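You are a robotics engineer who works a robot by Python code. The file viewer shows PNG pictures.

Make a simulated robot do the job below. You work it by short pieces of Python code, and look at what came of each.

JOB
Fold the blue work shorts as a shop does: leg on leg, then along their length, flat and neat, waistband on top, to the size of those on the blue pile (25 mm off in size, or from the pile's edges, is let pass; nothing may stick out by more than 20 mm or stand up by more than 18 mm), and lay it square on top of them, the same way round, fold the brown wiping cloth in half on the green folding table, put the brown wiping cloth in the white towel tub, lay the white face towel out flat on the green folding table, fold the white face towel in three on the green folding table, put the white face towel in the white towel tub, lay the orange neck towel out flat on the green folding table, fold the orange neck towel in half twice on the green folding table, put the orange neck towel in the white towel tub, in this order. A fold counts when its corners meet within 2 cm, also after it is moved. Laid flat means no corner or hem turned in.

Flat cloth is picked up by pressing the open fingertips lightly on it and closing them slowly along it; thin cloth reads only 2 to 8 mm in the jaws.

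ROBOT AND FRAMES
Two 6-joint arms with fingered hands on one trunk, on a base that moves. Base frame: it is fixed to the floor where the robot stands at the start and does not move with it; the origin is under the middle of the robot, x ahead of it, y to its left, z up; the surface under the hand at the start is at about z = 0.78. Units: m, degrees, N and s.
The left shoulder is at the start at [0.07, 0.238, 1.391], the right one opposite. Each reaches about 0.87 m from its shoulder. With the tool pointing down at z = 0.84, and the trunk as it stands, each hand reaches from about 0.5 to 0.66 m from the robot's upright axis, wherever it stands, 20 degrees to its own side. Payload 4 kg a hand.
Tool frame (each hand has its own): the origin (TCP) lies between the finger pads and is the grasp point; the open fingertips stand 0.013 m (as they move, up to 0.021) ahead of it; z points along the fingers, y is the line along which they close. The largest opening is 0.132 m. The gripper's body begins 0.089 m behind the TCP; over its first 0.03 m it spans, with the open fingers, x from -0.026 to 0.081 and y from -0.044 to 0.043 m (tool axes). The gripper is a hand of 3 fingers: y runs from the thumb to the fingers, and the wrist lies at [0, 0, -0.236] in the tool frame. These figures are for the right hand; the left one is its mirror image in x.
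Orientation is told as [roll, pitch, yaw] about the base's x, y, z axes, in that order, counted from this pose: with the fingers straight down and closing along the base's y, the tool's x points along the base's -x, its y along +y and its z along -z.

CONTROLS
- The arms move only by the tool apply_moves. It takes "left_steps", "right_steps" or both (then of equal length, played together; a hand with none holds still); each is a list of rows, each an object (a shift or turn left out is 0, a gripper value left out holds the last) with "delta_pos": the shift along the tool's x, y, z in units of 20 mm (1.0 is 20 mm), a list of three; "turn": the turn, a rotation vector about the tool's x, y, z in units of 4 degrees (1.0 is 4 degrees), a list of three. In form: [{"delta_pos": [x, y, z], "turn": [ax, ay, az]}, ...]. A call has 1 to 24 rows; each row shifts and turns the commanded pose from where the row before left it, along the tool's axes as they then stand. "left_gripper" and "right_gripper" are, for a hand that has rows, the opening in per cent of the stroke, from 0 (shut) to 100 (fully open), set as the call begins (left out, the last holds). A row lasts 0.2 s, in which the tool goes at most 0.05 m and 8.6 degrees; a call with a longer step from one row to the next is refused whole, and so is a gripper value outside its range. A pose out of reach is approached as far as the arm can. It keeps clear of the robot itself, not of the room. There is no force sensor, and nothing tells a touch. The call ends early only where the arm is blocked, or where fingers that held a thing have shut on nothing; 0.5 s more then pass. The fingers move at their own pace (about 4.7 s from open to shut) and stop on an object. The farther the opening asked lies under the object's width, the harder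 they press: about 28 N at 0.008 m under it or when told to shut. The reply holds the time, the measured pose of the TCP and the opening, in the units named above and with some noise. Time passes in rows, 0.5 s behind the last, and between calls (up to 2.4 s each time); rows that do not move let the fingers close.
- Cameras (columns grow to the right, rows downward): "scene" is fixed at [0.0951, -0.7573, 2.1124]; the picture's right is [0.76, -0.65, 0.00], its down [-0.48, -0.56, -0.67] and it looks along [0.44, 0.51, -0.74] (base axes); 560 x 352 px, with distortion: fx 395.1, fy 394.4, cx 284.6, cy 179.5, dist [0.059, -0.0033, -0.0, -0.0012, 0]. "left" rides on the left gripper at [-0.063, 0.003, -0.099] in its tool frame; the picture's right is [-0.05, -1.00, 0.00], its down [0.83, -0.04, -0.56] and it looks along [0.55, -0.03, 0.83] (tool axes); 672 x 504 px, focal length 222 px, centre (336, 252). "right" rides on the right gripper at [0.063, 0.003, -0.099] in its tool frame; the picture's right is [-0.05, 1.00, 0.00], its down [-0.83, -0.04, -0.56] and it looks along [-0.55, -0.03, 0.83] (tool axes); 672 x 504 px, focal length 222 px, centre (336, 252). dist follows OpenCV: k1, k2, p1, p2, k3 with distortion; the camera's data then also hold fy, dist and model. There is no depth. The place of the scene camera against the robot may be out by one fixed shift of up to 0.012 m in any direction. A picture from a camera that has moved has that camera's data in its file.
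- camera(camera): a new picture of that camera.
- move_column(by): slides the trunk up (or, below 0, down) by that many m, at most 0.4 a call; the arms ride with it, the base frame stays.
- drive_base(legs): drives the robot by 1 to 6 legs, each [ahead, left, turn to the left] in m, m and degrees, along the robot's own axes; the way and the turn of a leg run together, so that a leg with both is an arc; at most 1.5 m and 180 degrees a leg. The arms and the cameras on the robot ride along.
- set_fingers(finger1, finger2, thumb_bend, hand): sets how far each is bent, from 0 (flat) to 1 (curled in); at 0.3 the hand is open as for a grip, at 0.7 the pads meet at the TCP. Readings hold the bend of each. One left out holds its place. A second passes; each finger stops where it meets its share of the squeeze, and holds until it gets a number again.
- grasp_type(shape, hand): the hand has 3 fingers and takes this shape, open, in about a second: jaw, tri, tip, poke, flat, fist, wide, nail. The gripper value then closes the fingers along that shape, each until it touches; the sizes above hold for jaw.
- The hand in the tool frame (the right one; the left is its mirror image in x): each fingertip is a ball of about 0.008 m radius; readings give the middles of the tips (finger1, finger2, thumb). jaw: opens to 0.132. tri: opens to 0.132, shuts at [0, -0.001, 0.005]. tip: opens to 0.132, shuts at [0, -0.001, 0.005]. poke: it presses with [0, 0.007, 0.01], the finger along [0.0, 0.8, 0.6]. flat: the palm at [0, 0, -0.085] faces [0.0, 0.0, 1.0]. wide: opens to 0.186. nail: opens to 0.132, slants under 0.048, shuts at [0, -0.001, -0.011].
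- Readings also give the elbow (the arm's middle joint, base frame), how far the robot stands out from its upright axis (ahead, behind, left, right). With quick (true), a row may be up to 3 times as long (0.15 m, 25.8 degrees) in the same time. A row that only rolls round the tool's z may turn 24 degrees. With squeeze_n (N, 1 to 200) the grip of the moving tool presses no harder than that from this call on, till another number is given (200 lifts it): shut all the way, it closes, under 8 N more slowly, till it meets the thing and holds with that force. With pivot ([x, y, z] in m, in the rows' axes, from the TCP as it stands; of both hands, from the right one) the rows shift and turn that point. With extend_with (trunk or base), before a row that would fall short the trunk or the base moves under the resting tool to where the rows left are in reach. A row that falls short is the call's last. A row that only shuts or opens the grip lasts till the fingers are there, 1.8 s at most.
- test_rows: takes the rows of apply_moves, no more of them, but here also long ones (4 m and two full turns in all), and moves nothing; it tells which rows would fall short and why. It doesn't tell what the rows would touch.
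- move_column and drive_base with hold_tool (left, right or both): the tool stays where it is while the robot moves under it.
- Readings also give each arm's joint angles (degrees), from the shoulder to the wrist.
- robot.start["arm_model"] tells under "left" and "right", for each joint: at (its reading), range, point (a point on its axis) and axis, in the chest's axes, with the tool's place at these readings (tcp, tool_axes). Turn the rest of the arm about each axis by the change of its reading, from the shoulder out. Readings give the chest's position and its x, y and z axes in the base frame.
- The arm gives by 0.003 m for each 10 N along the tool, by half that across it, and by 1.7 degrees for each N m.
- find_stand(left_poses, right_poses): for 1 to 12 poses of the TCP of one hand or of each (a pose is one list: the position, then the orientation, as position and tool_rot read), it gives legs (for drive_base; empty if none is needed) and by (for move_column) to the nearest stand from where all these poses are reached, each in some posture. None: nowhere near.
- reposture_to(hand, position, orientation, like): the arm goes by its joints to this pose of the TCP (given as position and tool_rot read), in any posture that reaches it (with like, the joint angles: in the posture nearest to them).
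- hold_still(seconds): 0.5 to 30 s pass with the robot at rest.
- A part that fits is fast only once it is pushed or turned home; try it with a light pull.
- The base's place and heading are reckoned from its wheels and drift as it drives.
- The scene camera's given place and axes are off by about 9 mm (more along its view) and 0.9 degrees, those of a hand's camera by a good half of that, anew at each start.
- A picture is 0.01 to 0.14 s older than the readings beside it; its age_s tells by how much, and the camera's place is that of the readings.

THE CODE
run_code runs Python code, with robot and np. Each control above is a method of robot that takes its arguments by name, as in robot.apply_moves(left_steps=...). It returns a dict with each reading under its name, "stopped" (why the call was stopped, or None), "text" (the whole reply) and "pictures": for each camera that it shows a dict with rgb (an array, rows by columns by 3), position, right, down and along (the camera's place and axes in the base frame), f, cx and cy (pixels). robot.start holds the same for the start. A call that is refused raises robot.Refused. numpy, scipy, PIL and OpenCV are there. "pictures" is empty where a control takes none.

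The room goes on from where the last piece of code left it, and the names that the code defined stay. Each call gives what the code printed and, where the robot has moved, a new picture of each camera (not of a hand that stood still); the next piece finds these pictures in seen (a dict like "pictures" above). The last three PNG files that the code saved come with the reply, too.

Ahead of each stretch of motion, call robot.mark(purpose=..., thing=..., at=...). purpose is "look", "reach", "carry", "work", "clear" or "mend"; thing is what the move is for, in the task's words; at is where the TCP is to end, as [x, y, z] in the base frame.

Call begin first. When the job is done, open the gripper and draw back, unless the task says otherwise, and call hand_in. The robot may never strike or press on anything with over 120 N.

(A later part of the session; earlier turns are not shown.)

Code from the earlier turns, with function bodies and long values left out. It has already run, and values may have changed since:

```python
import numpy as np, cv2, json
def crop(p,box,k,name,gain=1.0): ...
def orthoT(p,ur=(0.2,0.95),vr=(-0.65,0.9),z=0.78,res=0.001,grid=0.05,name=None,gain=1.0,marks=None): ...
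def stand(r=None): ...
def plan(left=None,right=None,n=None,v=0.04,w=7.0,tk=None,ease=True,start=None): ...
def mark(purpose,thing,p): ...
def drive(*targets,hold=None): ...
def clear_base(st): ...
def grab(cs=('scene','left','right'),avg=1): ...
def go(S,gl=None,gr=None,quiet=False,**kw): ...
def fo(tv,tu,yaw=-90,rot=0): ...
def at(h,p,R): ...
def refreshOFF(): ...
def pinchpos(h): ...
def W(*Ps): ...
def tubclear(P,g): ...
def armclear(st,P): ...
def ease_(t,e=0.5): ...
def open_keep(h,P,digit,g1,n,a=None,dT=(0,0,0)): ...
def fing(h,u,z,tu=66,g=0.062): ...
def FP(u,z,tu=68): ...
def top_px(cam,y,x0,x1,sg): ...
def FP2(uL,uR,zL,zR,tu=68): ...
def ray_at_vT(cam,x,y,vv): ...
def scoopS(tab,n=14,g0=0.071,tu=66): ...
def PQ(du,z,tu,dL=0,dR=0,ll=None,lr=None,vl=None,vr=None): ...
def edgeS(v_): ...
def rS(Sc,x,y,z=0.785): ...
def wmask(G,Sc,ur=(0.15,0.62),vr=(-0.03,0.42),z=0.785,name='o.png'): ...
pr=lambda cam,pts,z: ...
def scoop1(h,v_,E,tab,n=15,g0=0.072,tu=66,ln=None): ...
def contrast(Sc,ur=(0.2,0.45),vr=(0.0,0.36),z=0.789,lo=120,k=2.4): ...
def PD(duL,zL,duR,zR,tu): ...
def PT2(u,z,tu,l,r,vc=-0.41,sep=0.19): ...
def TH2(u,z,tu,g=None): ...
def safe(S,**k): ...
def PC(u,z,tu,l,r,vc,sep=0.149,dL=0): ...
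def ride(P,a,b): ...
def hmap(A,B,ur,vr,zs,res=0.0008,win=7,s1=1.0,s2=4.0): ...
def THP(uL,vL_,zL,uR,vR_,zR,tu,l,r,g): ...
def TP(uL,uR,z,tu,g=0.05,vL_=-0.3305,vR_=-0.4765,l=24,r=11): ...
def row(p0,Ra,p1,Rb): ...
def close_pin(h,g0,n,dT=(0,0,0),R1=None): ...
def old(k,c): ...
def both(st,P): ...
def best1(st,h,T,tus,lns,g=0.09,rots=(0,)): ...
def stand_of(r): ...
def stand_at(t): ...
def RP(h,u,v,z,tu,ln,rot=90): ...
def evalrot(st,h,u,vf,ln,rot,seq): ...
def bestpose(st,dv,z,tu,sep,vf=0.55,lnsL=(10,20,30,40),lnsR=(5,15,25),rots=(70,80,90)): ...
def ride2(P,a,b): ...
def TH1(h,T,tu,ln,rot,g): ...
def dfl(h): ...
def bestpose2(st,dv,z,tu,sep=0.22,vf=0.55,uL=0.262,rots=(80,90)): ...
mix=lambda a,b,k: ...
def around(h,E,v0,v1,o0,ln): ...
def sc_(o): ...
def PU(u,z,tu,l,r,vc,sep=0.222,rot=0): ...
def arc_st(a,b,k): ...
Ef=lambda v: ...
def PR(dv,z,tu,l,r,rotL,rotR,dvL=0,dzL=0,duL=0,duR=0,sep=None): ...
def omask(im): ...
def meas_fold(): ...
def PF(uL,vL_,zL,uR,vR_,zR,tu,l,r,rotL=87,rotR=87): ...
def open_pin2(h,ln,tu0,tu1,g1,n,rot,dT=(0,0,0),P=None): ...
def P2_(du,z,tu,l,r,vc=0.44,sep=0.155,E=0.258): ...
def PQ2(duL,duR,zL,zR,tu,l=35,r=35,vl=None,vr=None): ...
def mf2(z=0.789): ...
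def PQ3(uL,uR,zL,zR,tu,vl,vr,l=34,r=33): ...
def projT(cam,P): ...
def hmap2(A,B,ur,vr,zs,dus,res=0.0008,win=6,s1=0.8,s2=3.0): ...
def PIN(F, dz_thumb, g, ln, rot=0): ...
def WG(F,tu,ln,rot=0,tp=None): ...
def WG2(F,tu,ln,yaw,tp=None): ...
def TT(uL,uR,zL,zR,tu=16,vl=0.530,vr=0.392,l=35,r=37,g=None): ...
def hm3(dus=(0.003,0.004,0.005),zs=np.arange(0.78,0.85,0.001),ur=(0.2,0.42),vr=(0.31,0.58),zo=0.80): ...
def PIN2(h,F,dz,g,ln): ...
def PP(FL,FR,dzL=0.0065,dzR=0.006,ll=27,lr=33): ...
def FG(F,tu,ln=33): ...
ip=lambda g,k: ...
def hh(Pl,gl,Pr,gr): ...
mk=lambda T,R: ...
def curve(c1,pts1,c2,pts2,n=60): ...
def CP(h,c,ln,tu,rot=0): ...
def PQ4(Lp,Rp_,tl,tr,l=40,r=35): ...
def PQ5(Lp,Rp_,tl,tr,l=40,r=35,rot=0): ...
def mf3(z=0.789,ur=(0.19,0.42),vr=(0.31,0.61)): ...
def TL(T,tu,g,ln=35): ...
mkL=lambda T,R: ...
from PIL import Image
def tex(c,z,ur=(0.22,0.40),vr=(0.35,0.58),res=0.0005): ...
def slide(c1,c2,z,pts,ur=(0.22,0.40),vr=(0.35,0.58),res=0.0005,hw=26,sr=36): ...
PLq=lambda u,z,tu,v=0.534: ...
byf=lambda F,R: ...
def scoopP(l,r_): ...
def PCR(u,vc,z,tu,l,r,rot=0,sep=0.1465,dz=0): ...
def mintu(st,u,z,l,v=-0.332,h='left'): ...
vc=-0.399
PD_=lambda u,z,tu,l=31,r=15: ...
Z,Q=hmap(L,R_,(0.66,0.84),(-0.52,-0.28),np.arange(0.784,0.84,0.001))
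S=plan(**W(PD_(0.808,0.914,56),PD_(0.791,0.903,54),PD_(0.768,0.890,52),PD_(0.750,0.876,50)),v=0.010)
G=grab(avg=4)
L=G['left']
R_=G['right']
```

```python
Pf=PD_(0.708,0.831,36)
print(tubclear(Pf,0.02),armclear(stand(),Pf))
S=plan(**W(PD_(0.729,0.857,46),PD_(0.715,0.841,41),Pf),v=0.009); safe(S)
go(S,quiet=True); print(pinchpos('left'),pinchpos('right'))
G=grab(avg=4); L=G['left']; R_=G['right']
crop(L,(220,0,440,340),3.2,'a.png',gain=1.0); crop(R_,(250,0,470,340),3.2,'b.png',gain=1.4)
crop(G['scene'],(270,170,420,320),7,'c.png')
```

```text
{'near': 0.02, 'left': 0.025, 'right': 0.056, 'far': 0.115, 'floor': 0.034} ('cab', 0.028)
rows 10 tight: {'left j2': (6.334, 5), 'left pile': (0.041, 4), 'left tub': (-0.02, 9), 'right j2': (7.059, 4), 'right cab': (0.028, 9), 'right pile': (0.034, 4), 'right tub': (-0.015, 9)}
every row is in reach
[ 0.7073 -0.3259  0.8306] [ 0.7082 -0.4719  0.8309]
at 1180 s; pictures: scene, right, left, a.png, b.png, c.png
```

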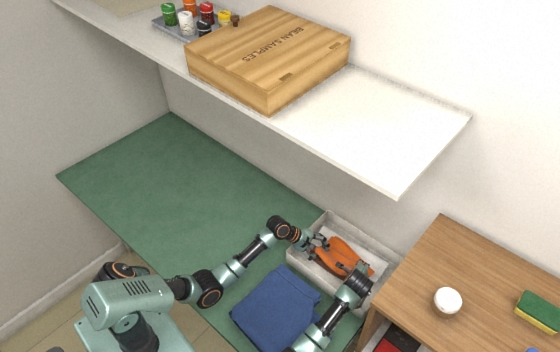

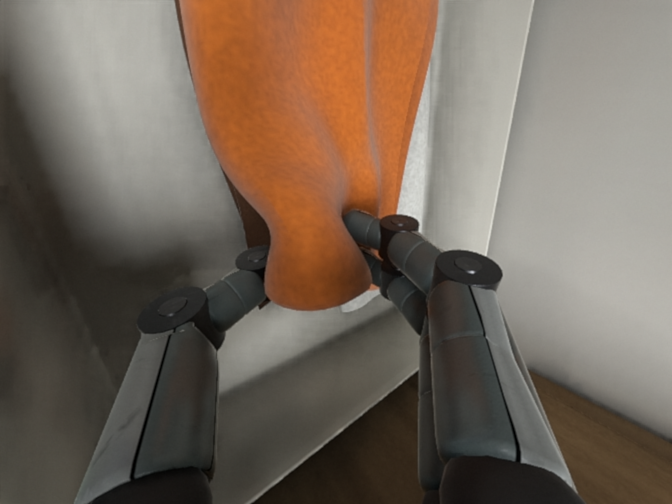

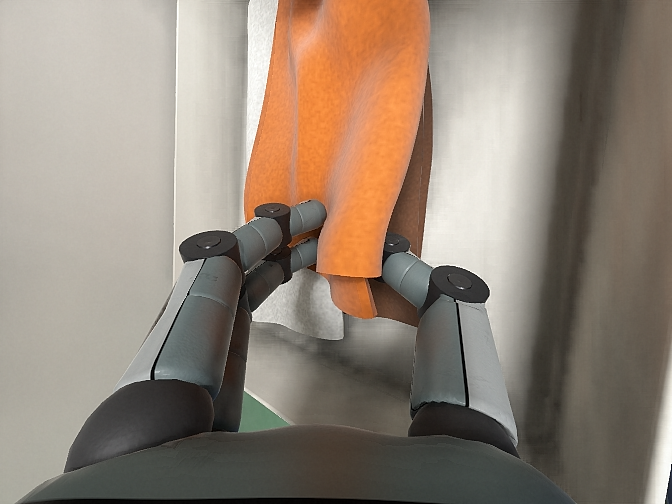

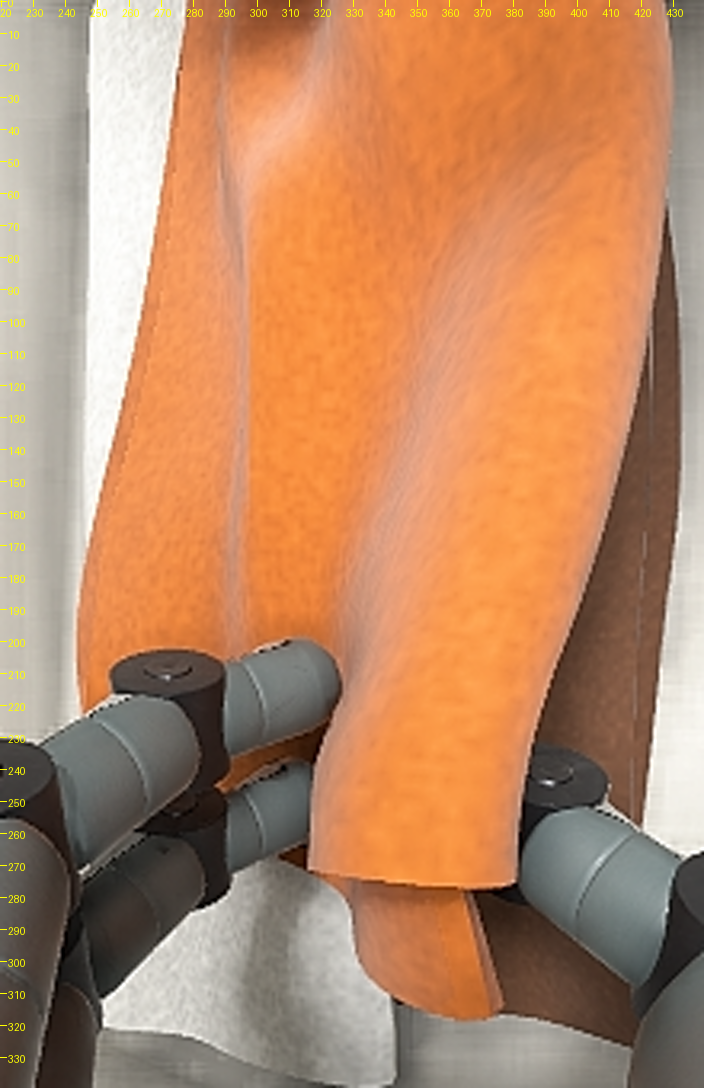

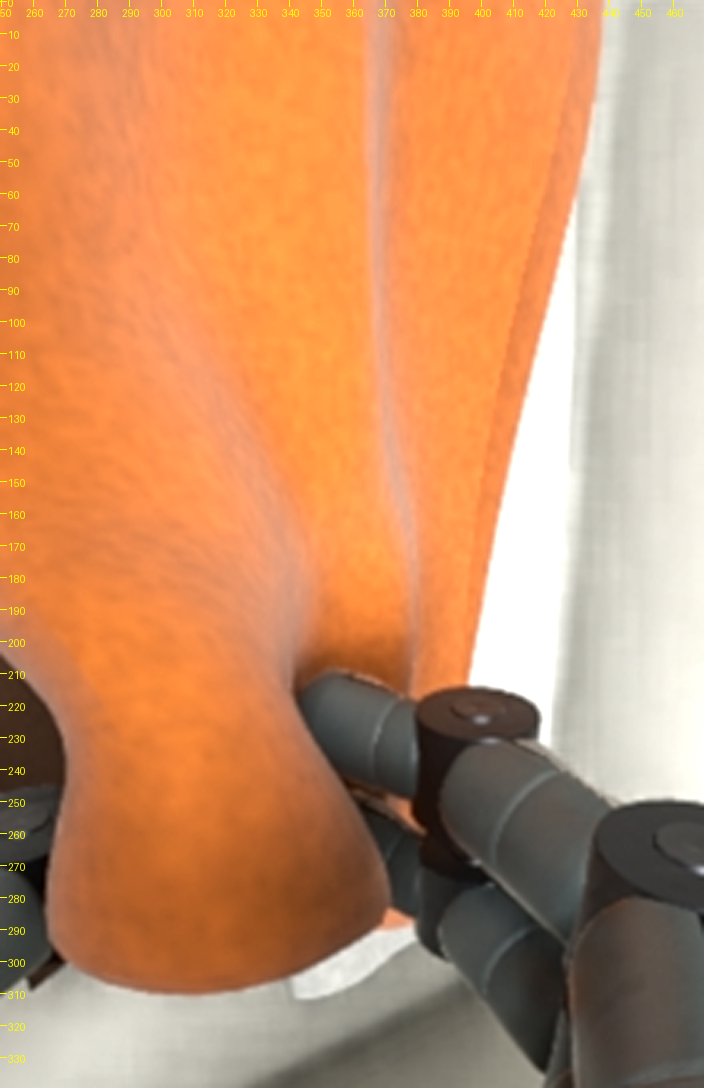

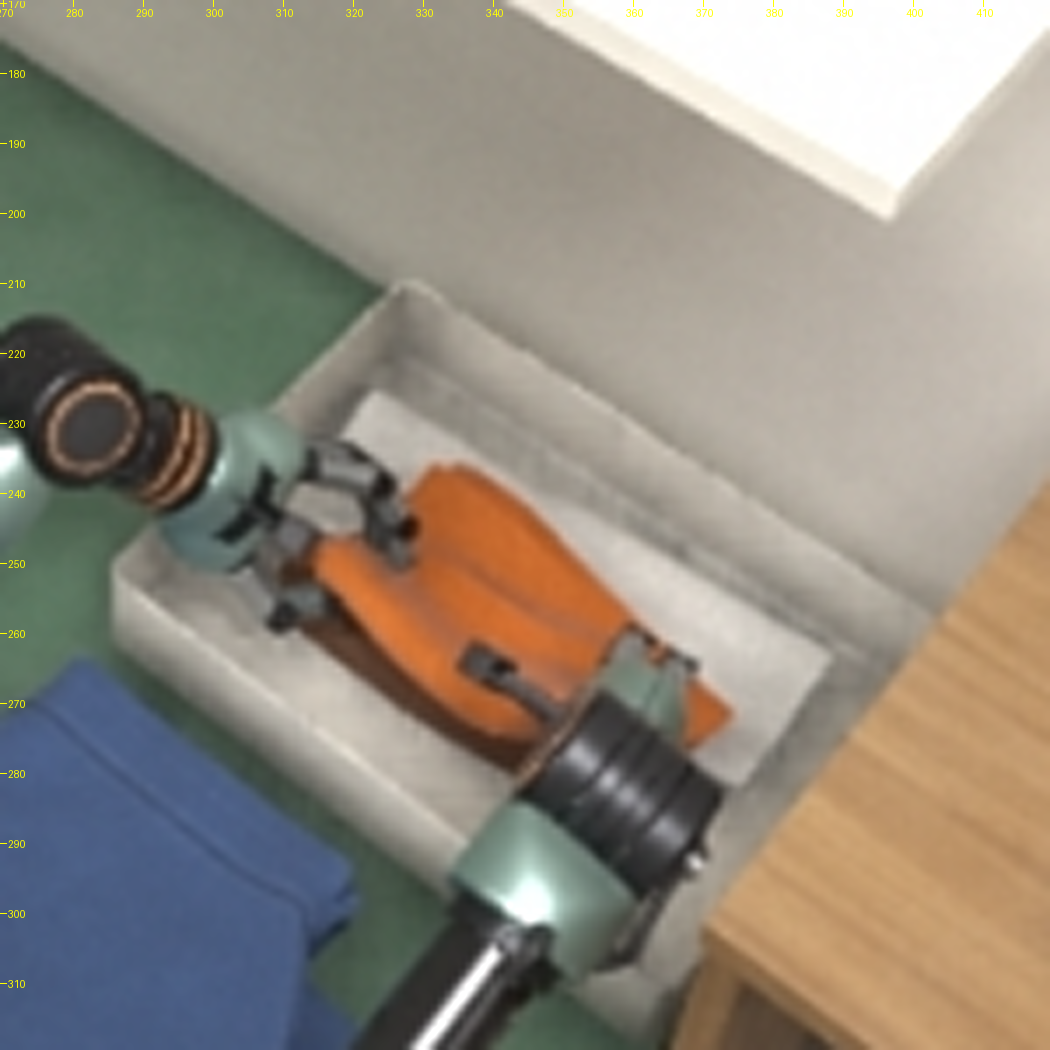

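```python
def hmT(A,B,ur=(0.66,0.85),vr=(-0.53,-0.28),dus=(0.002,0.004,0.006),zs=np.arange(0.79,0.87,0.001),zo=0.83,name='a.png'):
    oo=hmap2(A,B,ur,vr,zs,dus,win=5)
    Hs=np.array([o[1] for o in oo]); Ss=np.array([o[2] for o in oo]); k=Ss.argmax(0)
    H=np.take_along_axis(Hs,k[None],0)[0]; Sx=Ss.max(0)
    c=cv2.applyColorMap(np.clip((H-0.80)/0.06*255,0,255).astype(np.uint8),cv2.COLORMAP_JET)[:,:,::-1].copy(); c[Sx<0.33]=0
    O1=orthoT(A,ur,vr,z=zo,res=0.0008,grid=0.02); O2=orthoT(B,ur,vr,z=zo,res=0.0008,grid=0.02)
    im=np.hstack([O1,O2,c]); Image.fromarray(im).resize((int(im.shape[1]*1.9),int(im.shape[0]*1.9)),Image.BICUBIC).save(name)
    us=np.arange(ur[0]+0.02,ur[1]-0.015,0.01); vs=np.arange(vr[1]-0.03,vr[0]+0.02,-0.02)
    print('v\\u   ',' '.join('%4d'%(u*1000+.5) for u in us))
    for v in vs:
        ij=lambda u:(int((ur[1]-u)/0.0008),int((vr[1]-v)/0.0008))
        print('%.3f'%v,' '.join(('%4d'%round(H[ij(u)]*1000)) if Sx[ij(u)]>0.38 else '   .' for u in us))
hmT(L,R_)
crop(L,(225,90,345,340),4,'b.png',gain=1.0)
```

```text
0.002 0.047
0.004 0.109
0.006 0.073
v\u     680  690  700  710  720  730  740  750  760  770  780  790  800  810  820  830
-0.310    .    .    .    .    .    .    .    .    .    .    .    .    .    .    .    .
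-0.330    .    .    .    .    .    .    .    .    .    .    .    .    .    .    .    .
-0.350    .    .    .    .    .    .    .    .  811  820  822  822  822  820    .    .
-0.370    .    .  799  822    .    .  835  821  833  835  836  831    .    .    .    .
-0.390    .  839  792  831  849  839  832  824  829  833  830  829  824    .    .    .
-0.410  842    .    .  866  838  841  832  827  828  830  826  823    .    .    .    .
-0.430    .    .    .    .    .  846  795  838  827  828  826  820    .    .    .    .
-0.450    .    .    .  804    .  836  837  830  828  828  819  817    .    .    .    .
-0.470    .    .    .    .    .    .    .    .    .    .    .    .    .    .    .    .
-0.490    .    .    .    .    .    .  794    .  793    .    .    .    .    .    .    .
at 1180 s; pictures: a.png, b.png
```

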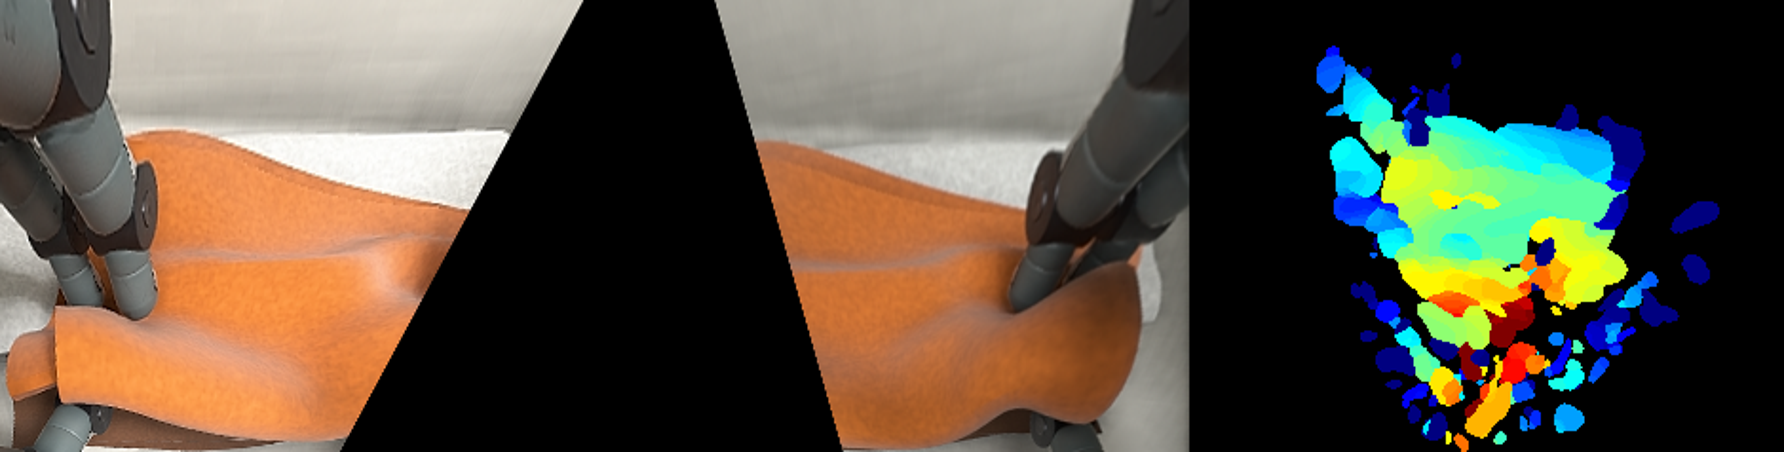

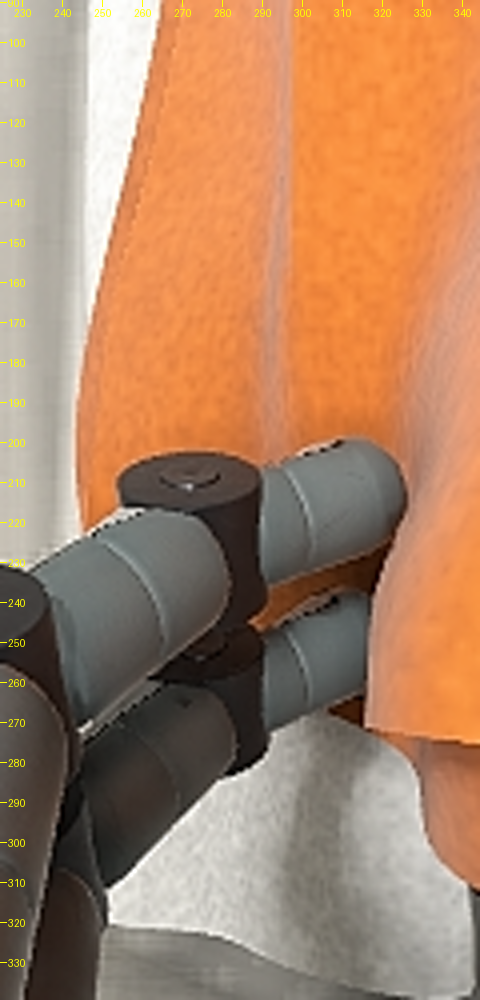

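```python
Gprev=G
Pf=PD_(0.695,0.833,31)
print(tubclear(Pf,0.02),armclear(stand(),Pf))
S=plan(**W(Pf),n=5); safe(S)
go(S,quiet=True); print(pinchpos('left'),pinchpos('right'))
G=grab(avg=6); L=G['left']; R_=G['right']
hmT(L,R_); crop(G['scene'],(295,210,395,300),11,'c.png'); crop(L,(200,0,440,350),3.2,'b.png',gain=1.0)
```

```text
{'near': 0.012, 'left': 0.032, 'right': 0.062, 'far': 0.126, 'floor': 0.038} ('cab', 0.028)
rows 5 tight: {'left j2': (7.111, 0), 'left pile': (0.045, 0), 'left tub': (-0.02, 0), 'right j2': (7.884, 0), 'right cab': (0.028, 4), 'right pile': (0.042, 0), 'right tub': (-0.014, 0)}
every row is in reach
[ 0.695  -0.3263  0.8325] [ 0.695  -0.472   0.8328]
0.002 0.074
0.004 0.145
0.006 0.065
v\u     680  690  700  710  720  730  740  750  760  770  780  790  800  810  820  830
-0.310    .    .    .    .    .    .    .    .    .    .    .    .    .    .    .    .
-0.330    .    .    .    .    .    .    .    .    .    .    .    .    .    .    .    .
-0.350    .    .    .  790    .    .  811  808  816  818    .    .    .    .  795    .
-0.370  791    .  792    .    .  792  828  831  835  832  832  827  806  801  791    .
-0.390    .  794  830  832  841  825  826  838  832  827    .    .    .  796    .    .
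-0.410    .    .    .  835  839  825  825  838  829  826  820    .    .    .    .    .
-0.430    .  845  847  845    .  826  826  827  827  825  818    .    .    .    .    .
-0.450    .  806  833  831  831  804  827  827  826  817  816  804    .    .    .    .
-0.470    .    .    .    .  812    .    .    .    .  813  812    .    .    .    .    .
-0.490    .    .    .    .  792  796    .    .    .    .    .    .    .    .    .    .
at 1182 s; pictures: scene, right, left, a.png, c.png, b.png
```

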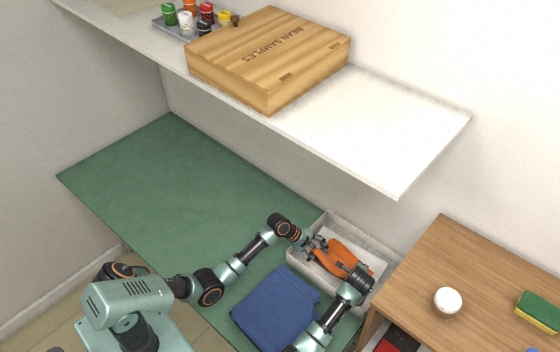

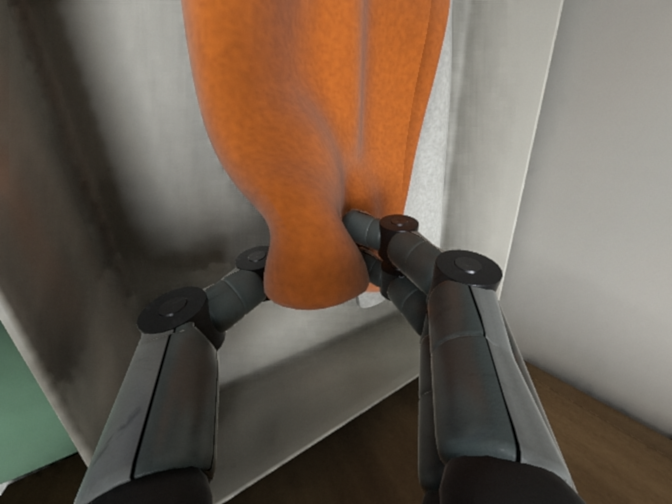

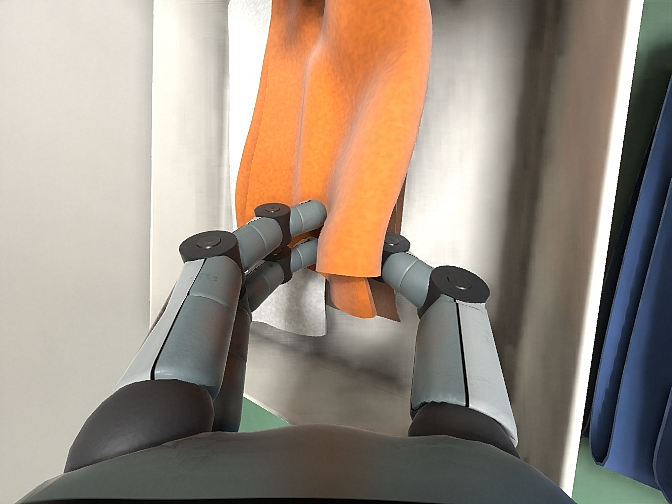

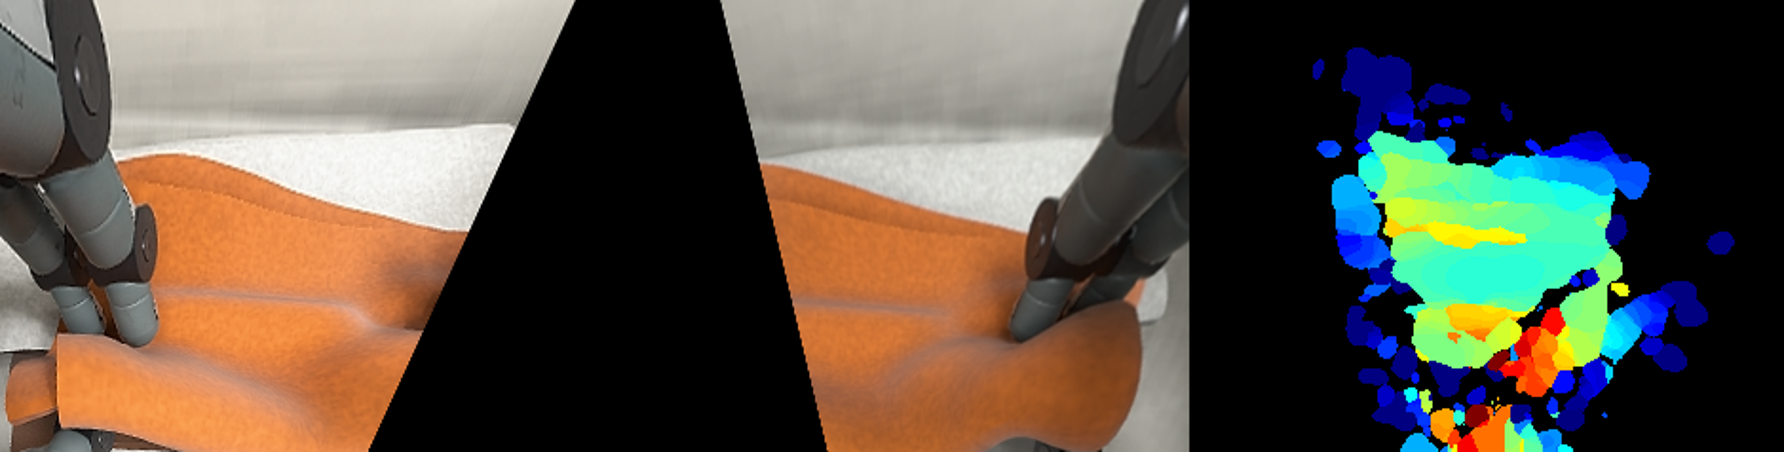

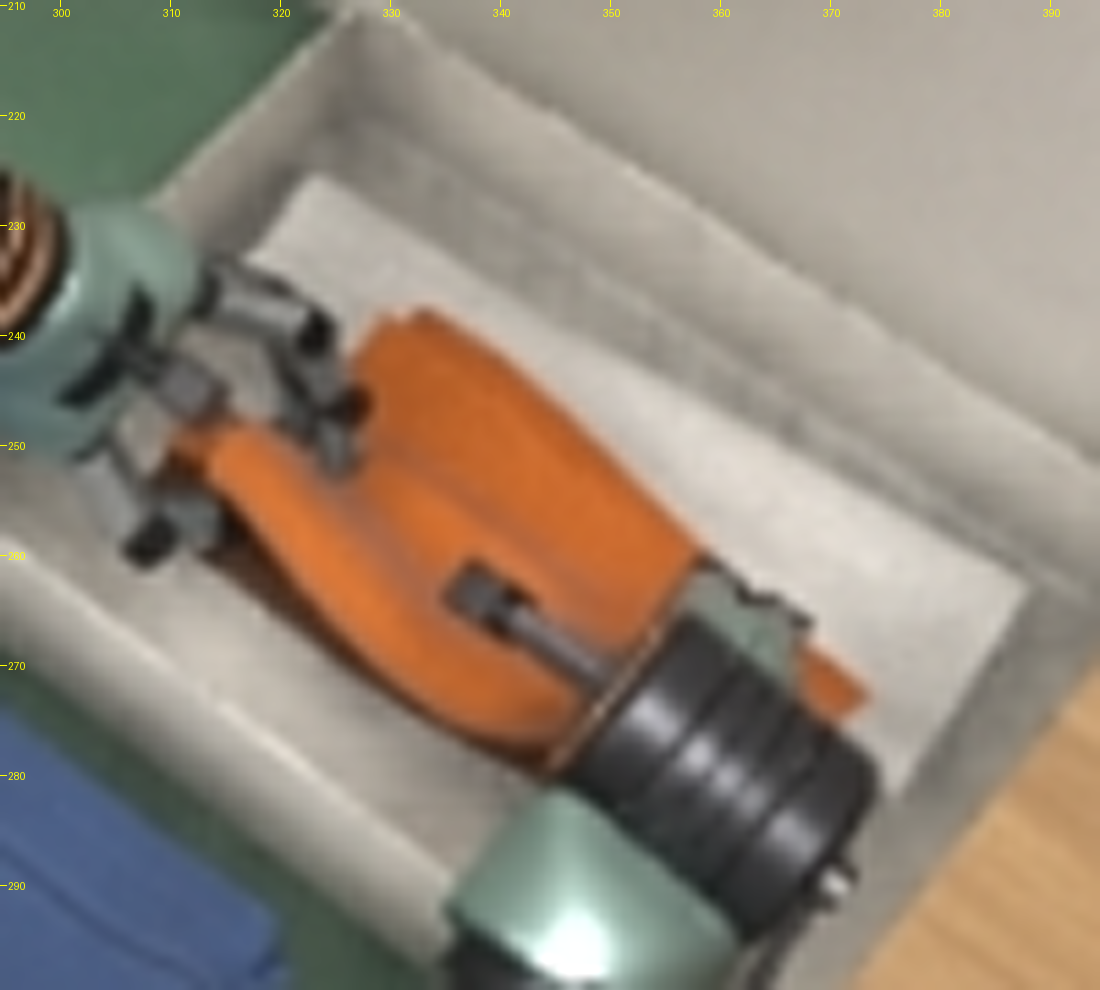

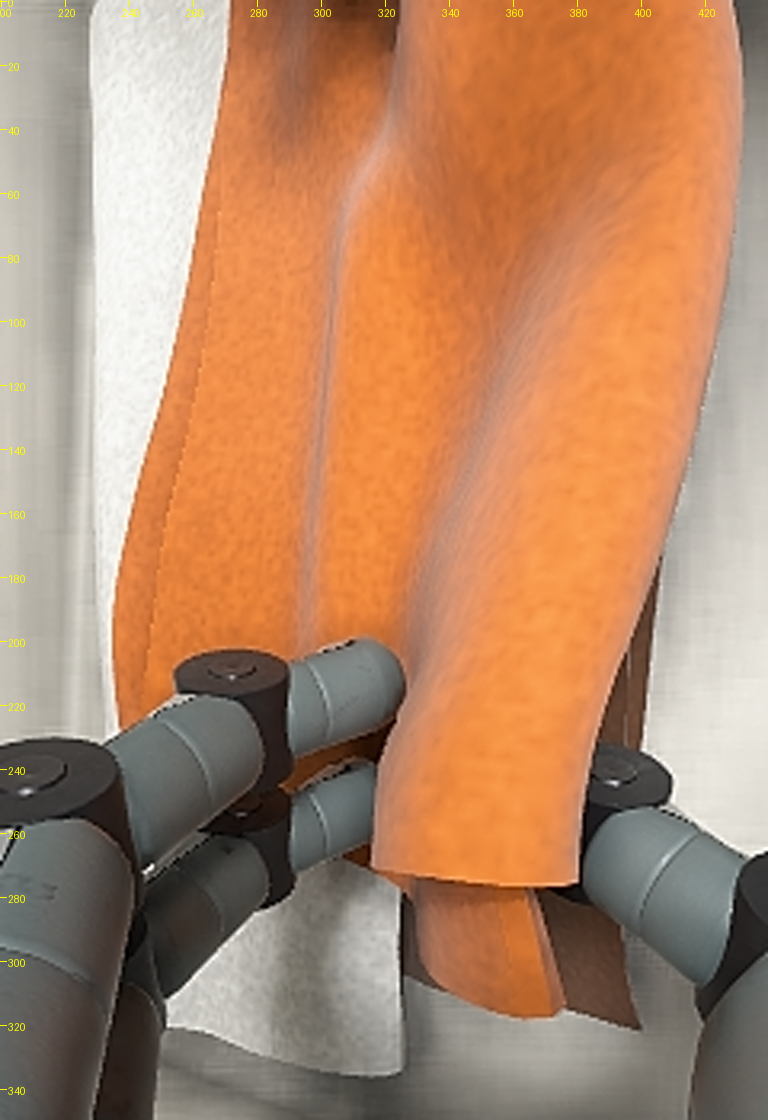

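```python
mark('mend','orange neck towel',[0.815,-0.47,0.935])
S=plan(**W(PD_(0.712,0.862,39),PD_(0.742,0.892,46),PD_(0.772,0.912,51)),v=0.014); safe(S)
go(S,quiet=True); print(pinchpos('left'),pinchpos('right'))
G=grab(avg=4); L=G['left']; R_=G['right']
crop(G['scene'],(295,200,395,290),11,'c.png'); crop(L,(300,0,500,350),3.2,'b.png',gain=1.0); crop(R_,(150,0,400,350),3.2,'a.png',gain=1.3)
```

```text
rows 12 tight: {'left j2': (6.754, 3), 'left pile': (0.045, 3), 'left tub': (-0.013, 0), 'right j2': (7.558, 4), 'right cab': (0.028, 11), 'right pile': (0.041, 3), 'right tub': (-0.007, 0)}
every row is in reach
[ 0.7717 -0.3256  0.9122] [ 0.7723 -0.4717  0.9121]
at 1185 s; pictures: scene, right, left, c.png, b.png, a.png
```

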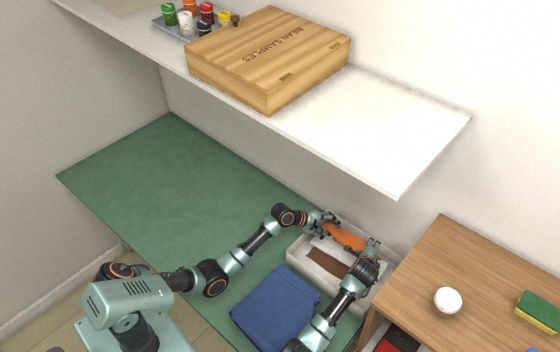

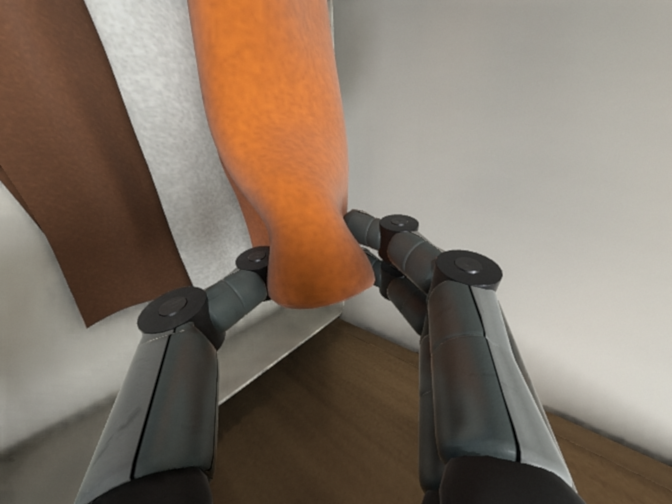

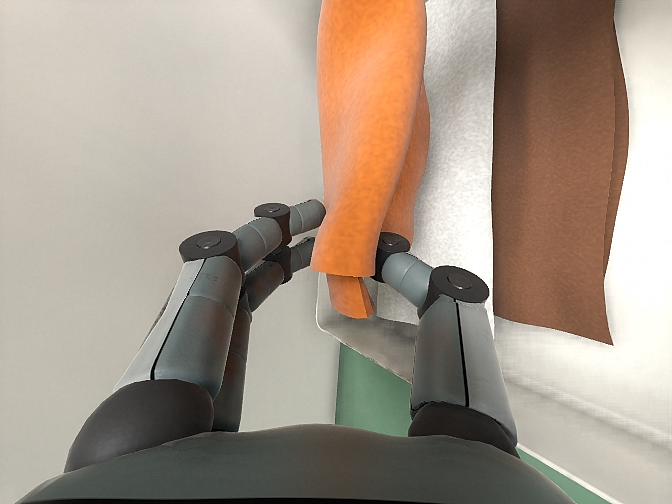

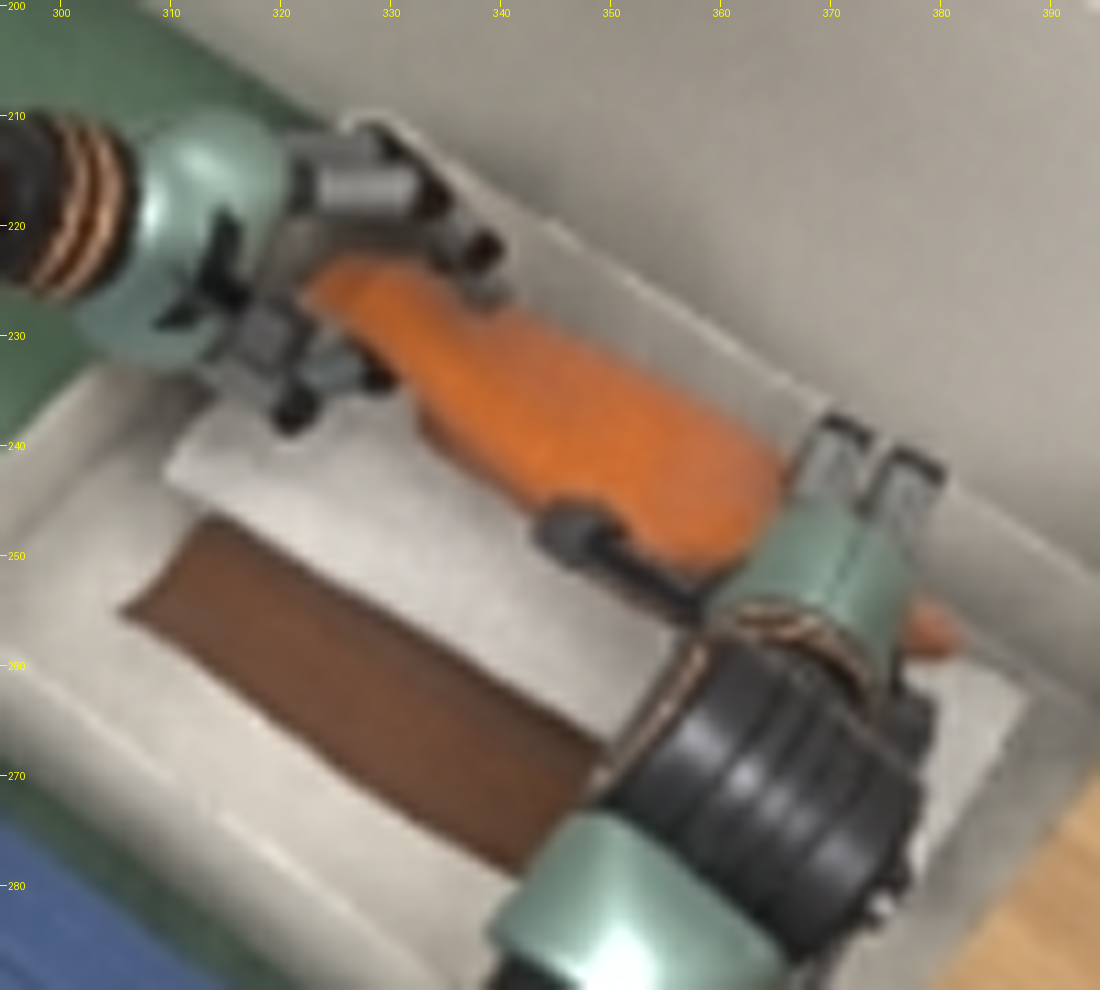

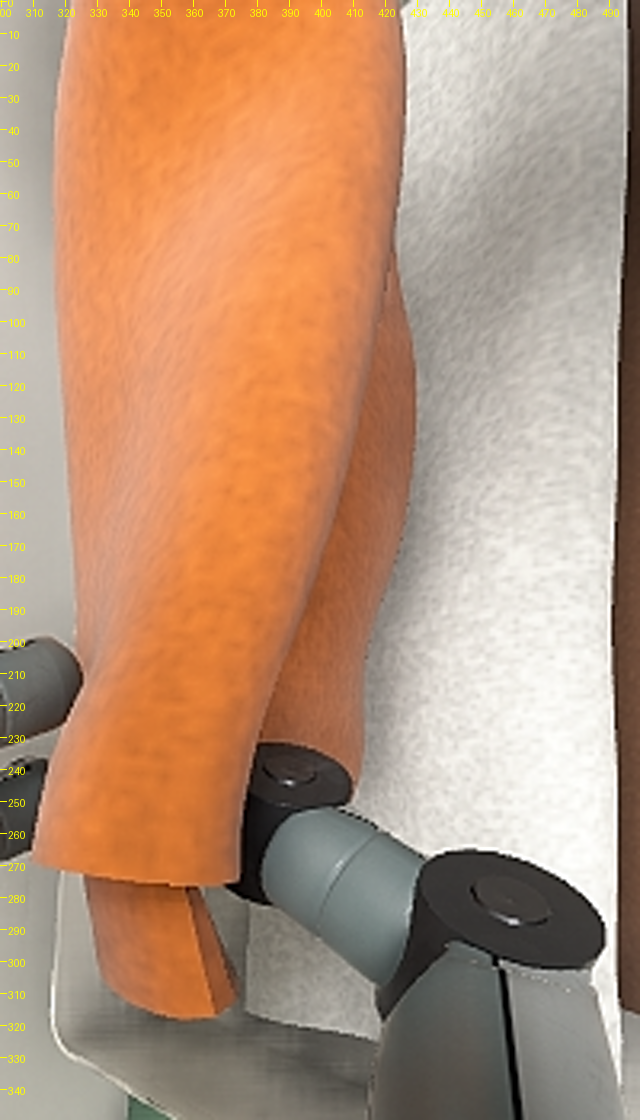

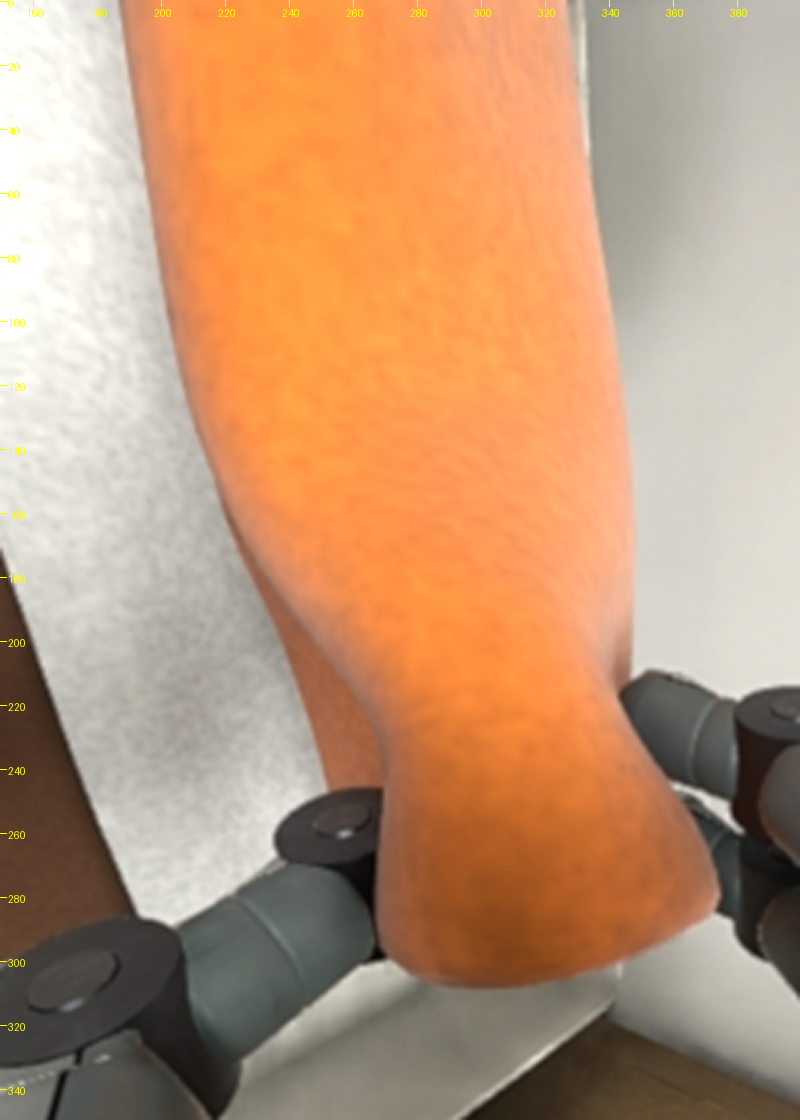

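```python
st=stand()
for u,z in[(0.82,0.93),(0.80,0.918),(0.78,0.91),(0.76,0.90),(0.74,0.885),(0.72,0.863),(0.705,0.842),(0.70,0.833)]:
    print(u,z,mintu(st,u,z,31,v=-0.326),mintu(st,u,z,15,v=-0.472,h='right'))
for st in (np.array([0.03,-0.255,-12,1.161]),np.array([0.06,-0.23,-15,1.161]),np.array([0.06,-0.23,-15,1.2])):
    print(st,clear_base(st))
    print([(u,mintu(st,u,z,31,v=-0.326),mintu(st,u,z,15,v=-0.472,h='right')) for u,z in[(0.81,0.925),(0.78,0.91),(0.74,0.885),(0.70,0.833)]], [both(st,PD_(0.70,0.833,tu)) for tu in(10,20,30)])
for z in(0.81,0.815,0.82): print(pr(L,[(429,125),(413,230)],z),pr(R_,[(222,165),(251,245)],z))
```

```text
0.82 0.93 40 None
0.8 0.918 32 42
0.78 0.91 26 36
0.76 0.9 20 30
0.74 0.885 14 26
0.72 0.863 10 20
0.705 0.842 6 16
0.7 0.833 6 16
[  0.03   -0.255 -12.      1.161] {'col': 0.20731590821570545, 'wall': 0.8098672585978646, 'rightleg': -0.02013274140213539}
[(0.81, 16, 34), (0.78, 8, 26), (0.74, -4, 16), (0.7, -10, 8)] [(10.0, 'ltub', -0.011), (6.4, 'ltub', -0.012), (2.5, 'ltub', -0.016)]
[  0.06   -0.23  -15.      1.161] {'col': 0.17033129892534432, 'wall': 0.7776392161727074, 'rightleg': -0.0023607838272926562}
[(0.81, 6, 30), (0.78, -2, 22), (0.74, -10, 12), (0.7, -10, 4)] [(7.5, 'ltub', -0.011), (3.3, 'ltub', -0.012), (-1.5, 'ltub', -0.016)]
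[  0.06  -0.23 -15.     1.2 ] {'col': 0.17033129892534432, 'wall': 0.7776392161727074, 'rightleg': -0.0023607838272926562}
[(0.81, 6, 30), (0.78, -2, 22), (0.74, -10, 12), (0.7, -10, 6)] [(7.2, 'ltub', -0.011), (3.0, 'ltub', -0.012), (-1.5, 'ltub', -0.016)]
[[0.777, -0.422], [0.785, -0.334]] [[0.772, -0.422], [0.782, -0.488]]
[[0.774, -0.42], [0.782, -0.334]] [[0.77, -0.423], [0.78, -0.487]]
[[0.771, -0.417], [0.779, -0.333]] [[0.767, -0.423], [0.777, -0.485]]
at 1185 s; pictures: none, as the robot has not moved
```

```python
def PE(u,z,tl,tr,l=31,r=16,zr=None,ur=None): return {'left':at('left',[u,vc+0.0733,z],fo(-l,tl)),'right':at('right',[u if ur is None else ur,vc-0.0733,z if zr is None else zr],fo(r,tr))}
S=plan(**W(PE(0.783,0.928,42,48),PE(0.806,0.933,36,47)),v=0.012,w=4); safe(S)
go(S,quiet=True)
G=grab(avg=3); L=G['left']; R_=G['right']; crop(L,(300,0,500,350),3.2,'b.png',gain=1.0); crop(G['scene'],(295,195,395,285),11,'c.png')
for z in(0.815,0.825): print(z,pr(L,[(400,230),(410,150)],z))
```

```text
rows 6 tight: {'left j2': (10.317, 0), 'right j2': (9.859, 0), 'right cab': (0.024, 5)}
every row is in reach
0.815 [[0.81, -0.336], [0.805, -0.413]]
0.825 [[0.807, -0.335], [0.802, -0.409]]
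at 1188 s; pictures: scene, right, left, b.png, c.png
```

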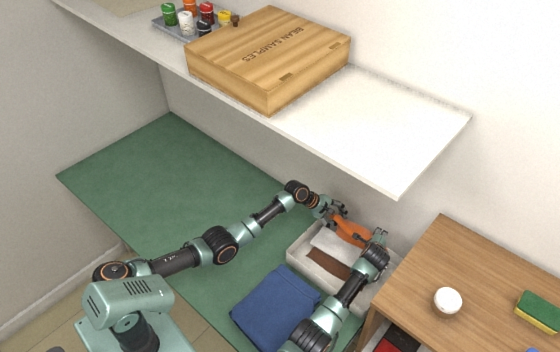

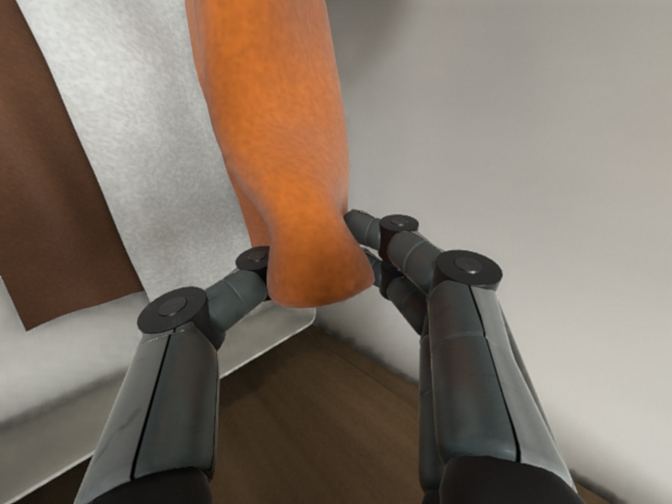

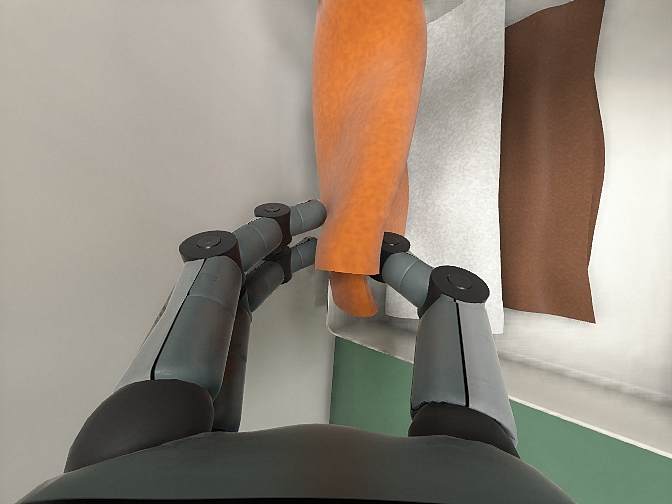

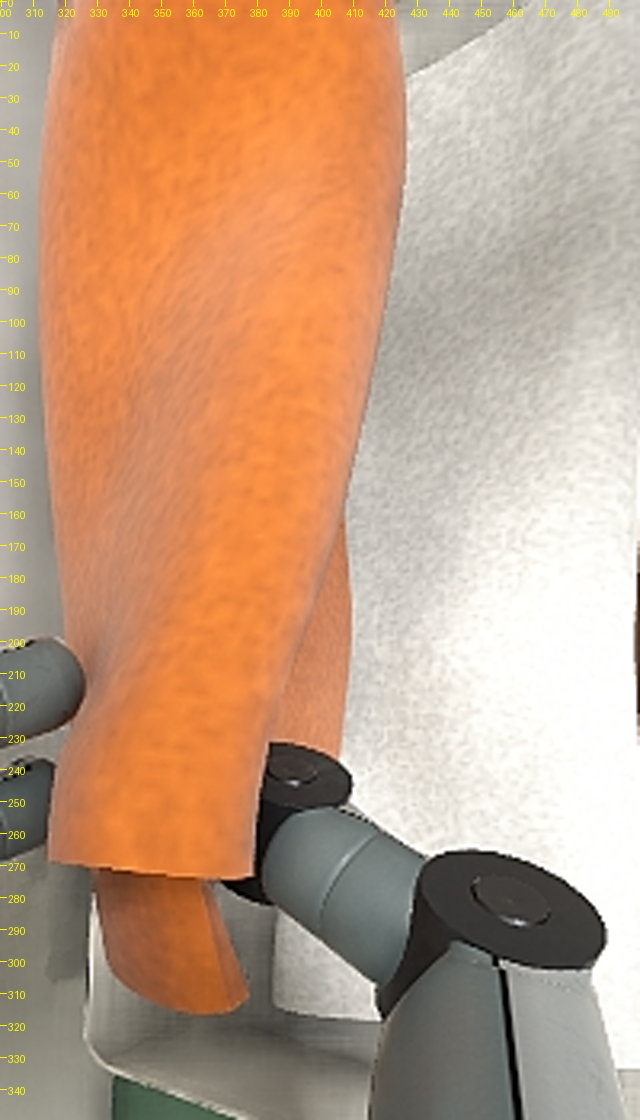

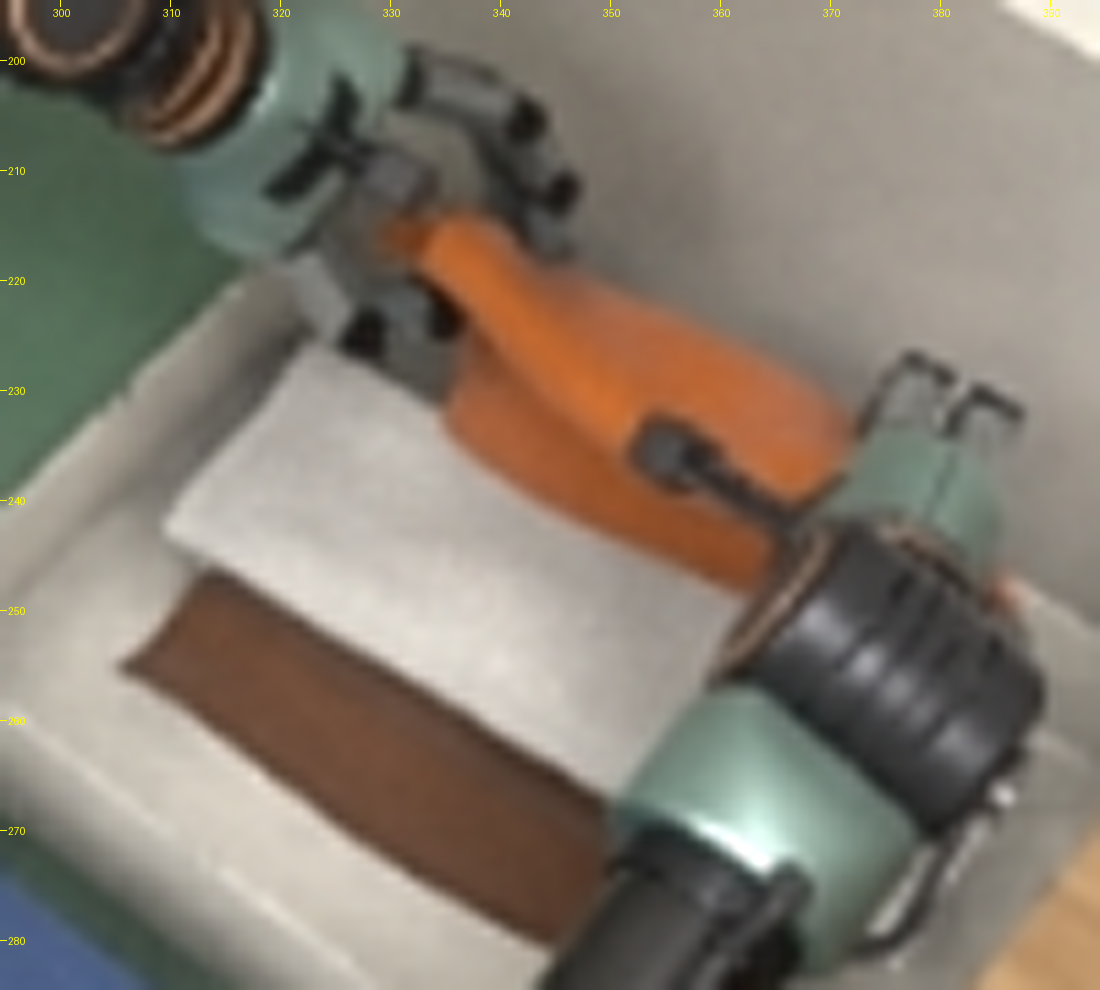

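```python
mark('carry','orange neck towel',[0.705,-0.47,0.835])
S=plan(**W(PE(0.799,0.922,34,45),PE(0.781,0.912,28,39),PE(0.757,0.898,22,33),PE(0.735,0.881,18,29)),v=0.010,w=4); safe(S)
go(S,quiet=True); print(pinchpos('left'),pinchpos('right'))
G=grab(avg=4); L=G['left']; R_=G['right']
crop(G['scene'],(295,205,395,295),11,'c.png'); crop(L,(220,0,460,350),3.2,'b.png',gain=1.0); crop(R_,(200,0,450,350),3.2,'a.png',gain=1.3)
```

```text
rows 12 tight: {'right cab': (0.024, 11), 'left tub': (0.036, 11), 'right tub': (0.038, 11)}
every row is in reach
[ 0.7341 -0.3255  0.8812] [ 0.7361 -0.4718  0.8815]
at 1191 s; pictures: scene, right, left, c.png, b.png, a.png
```

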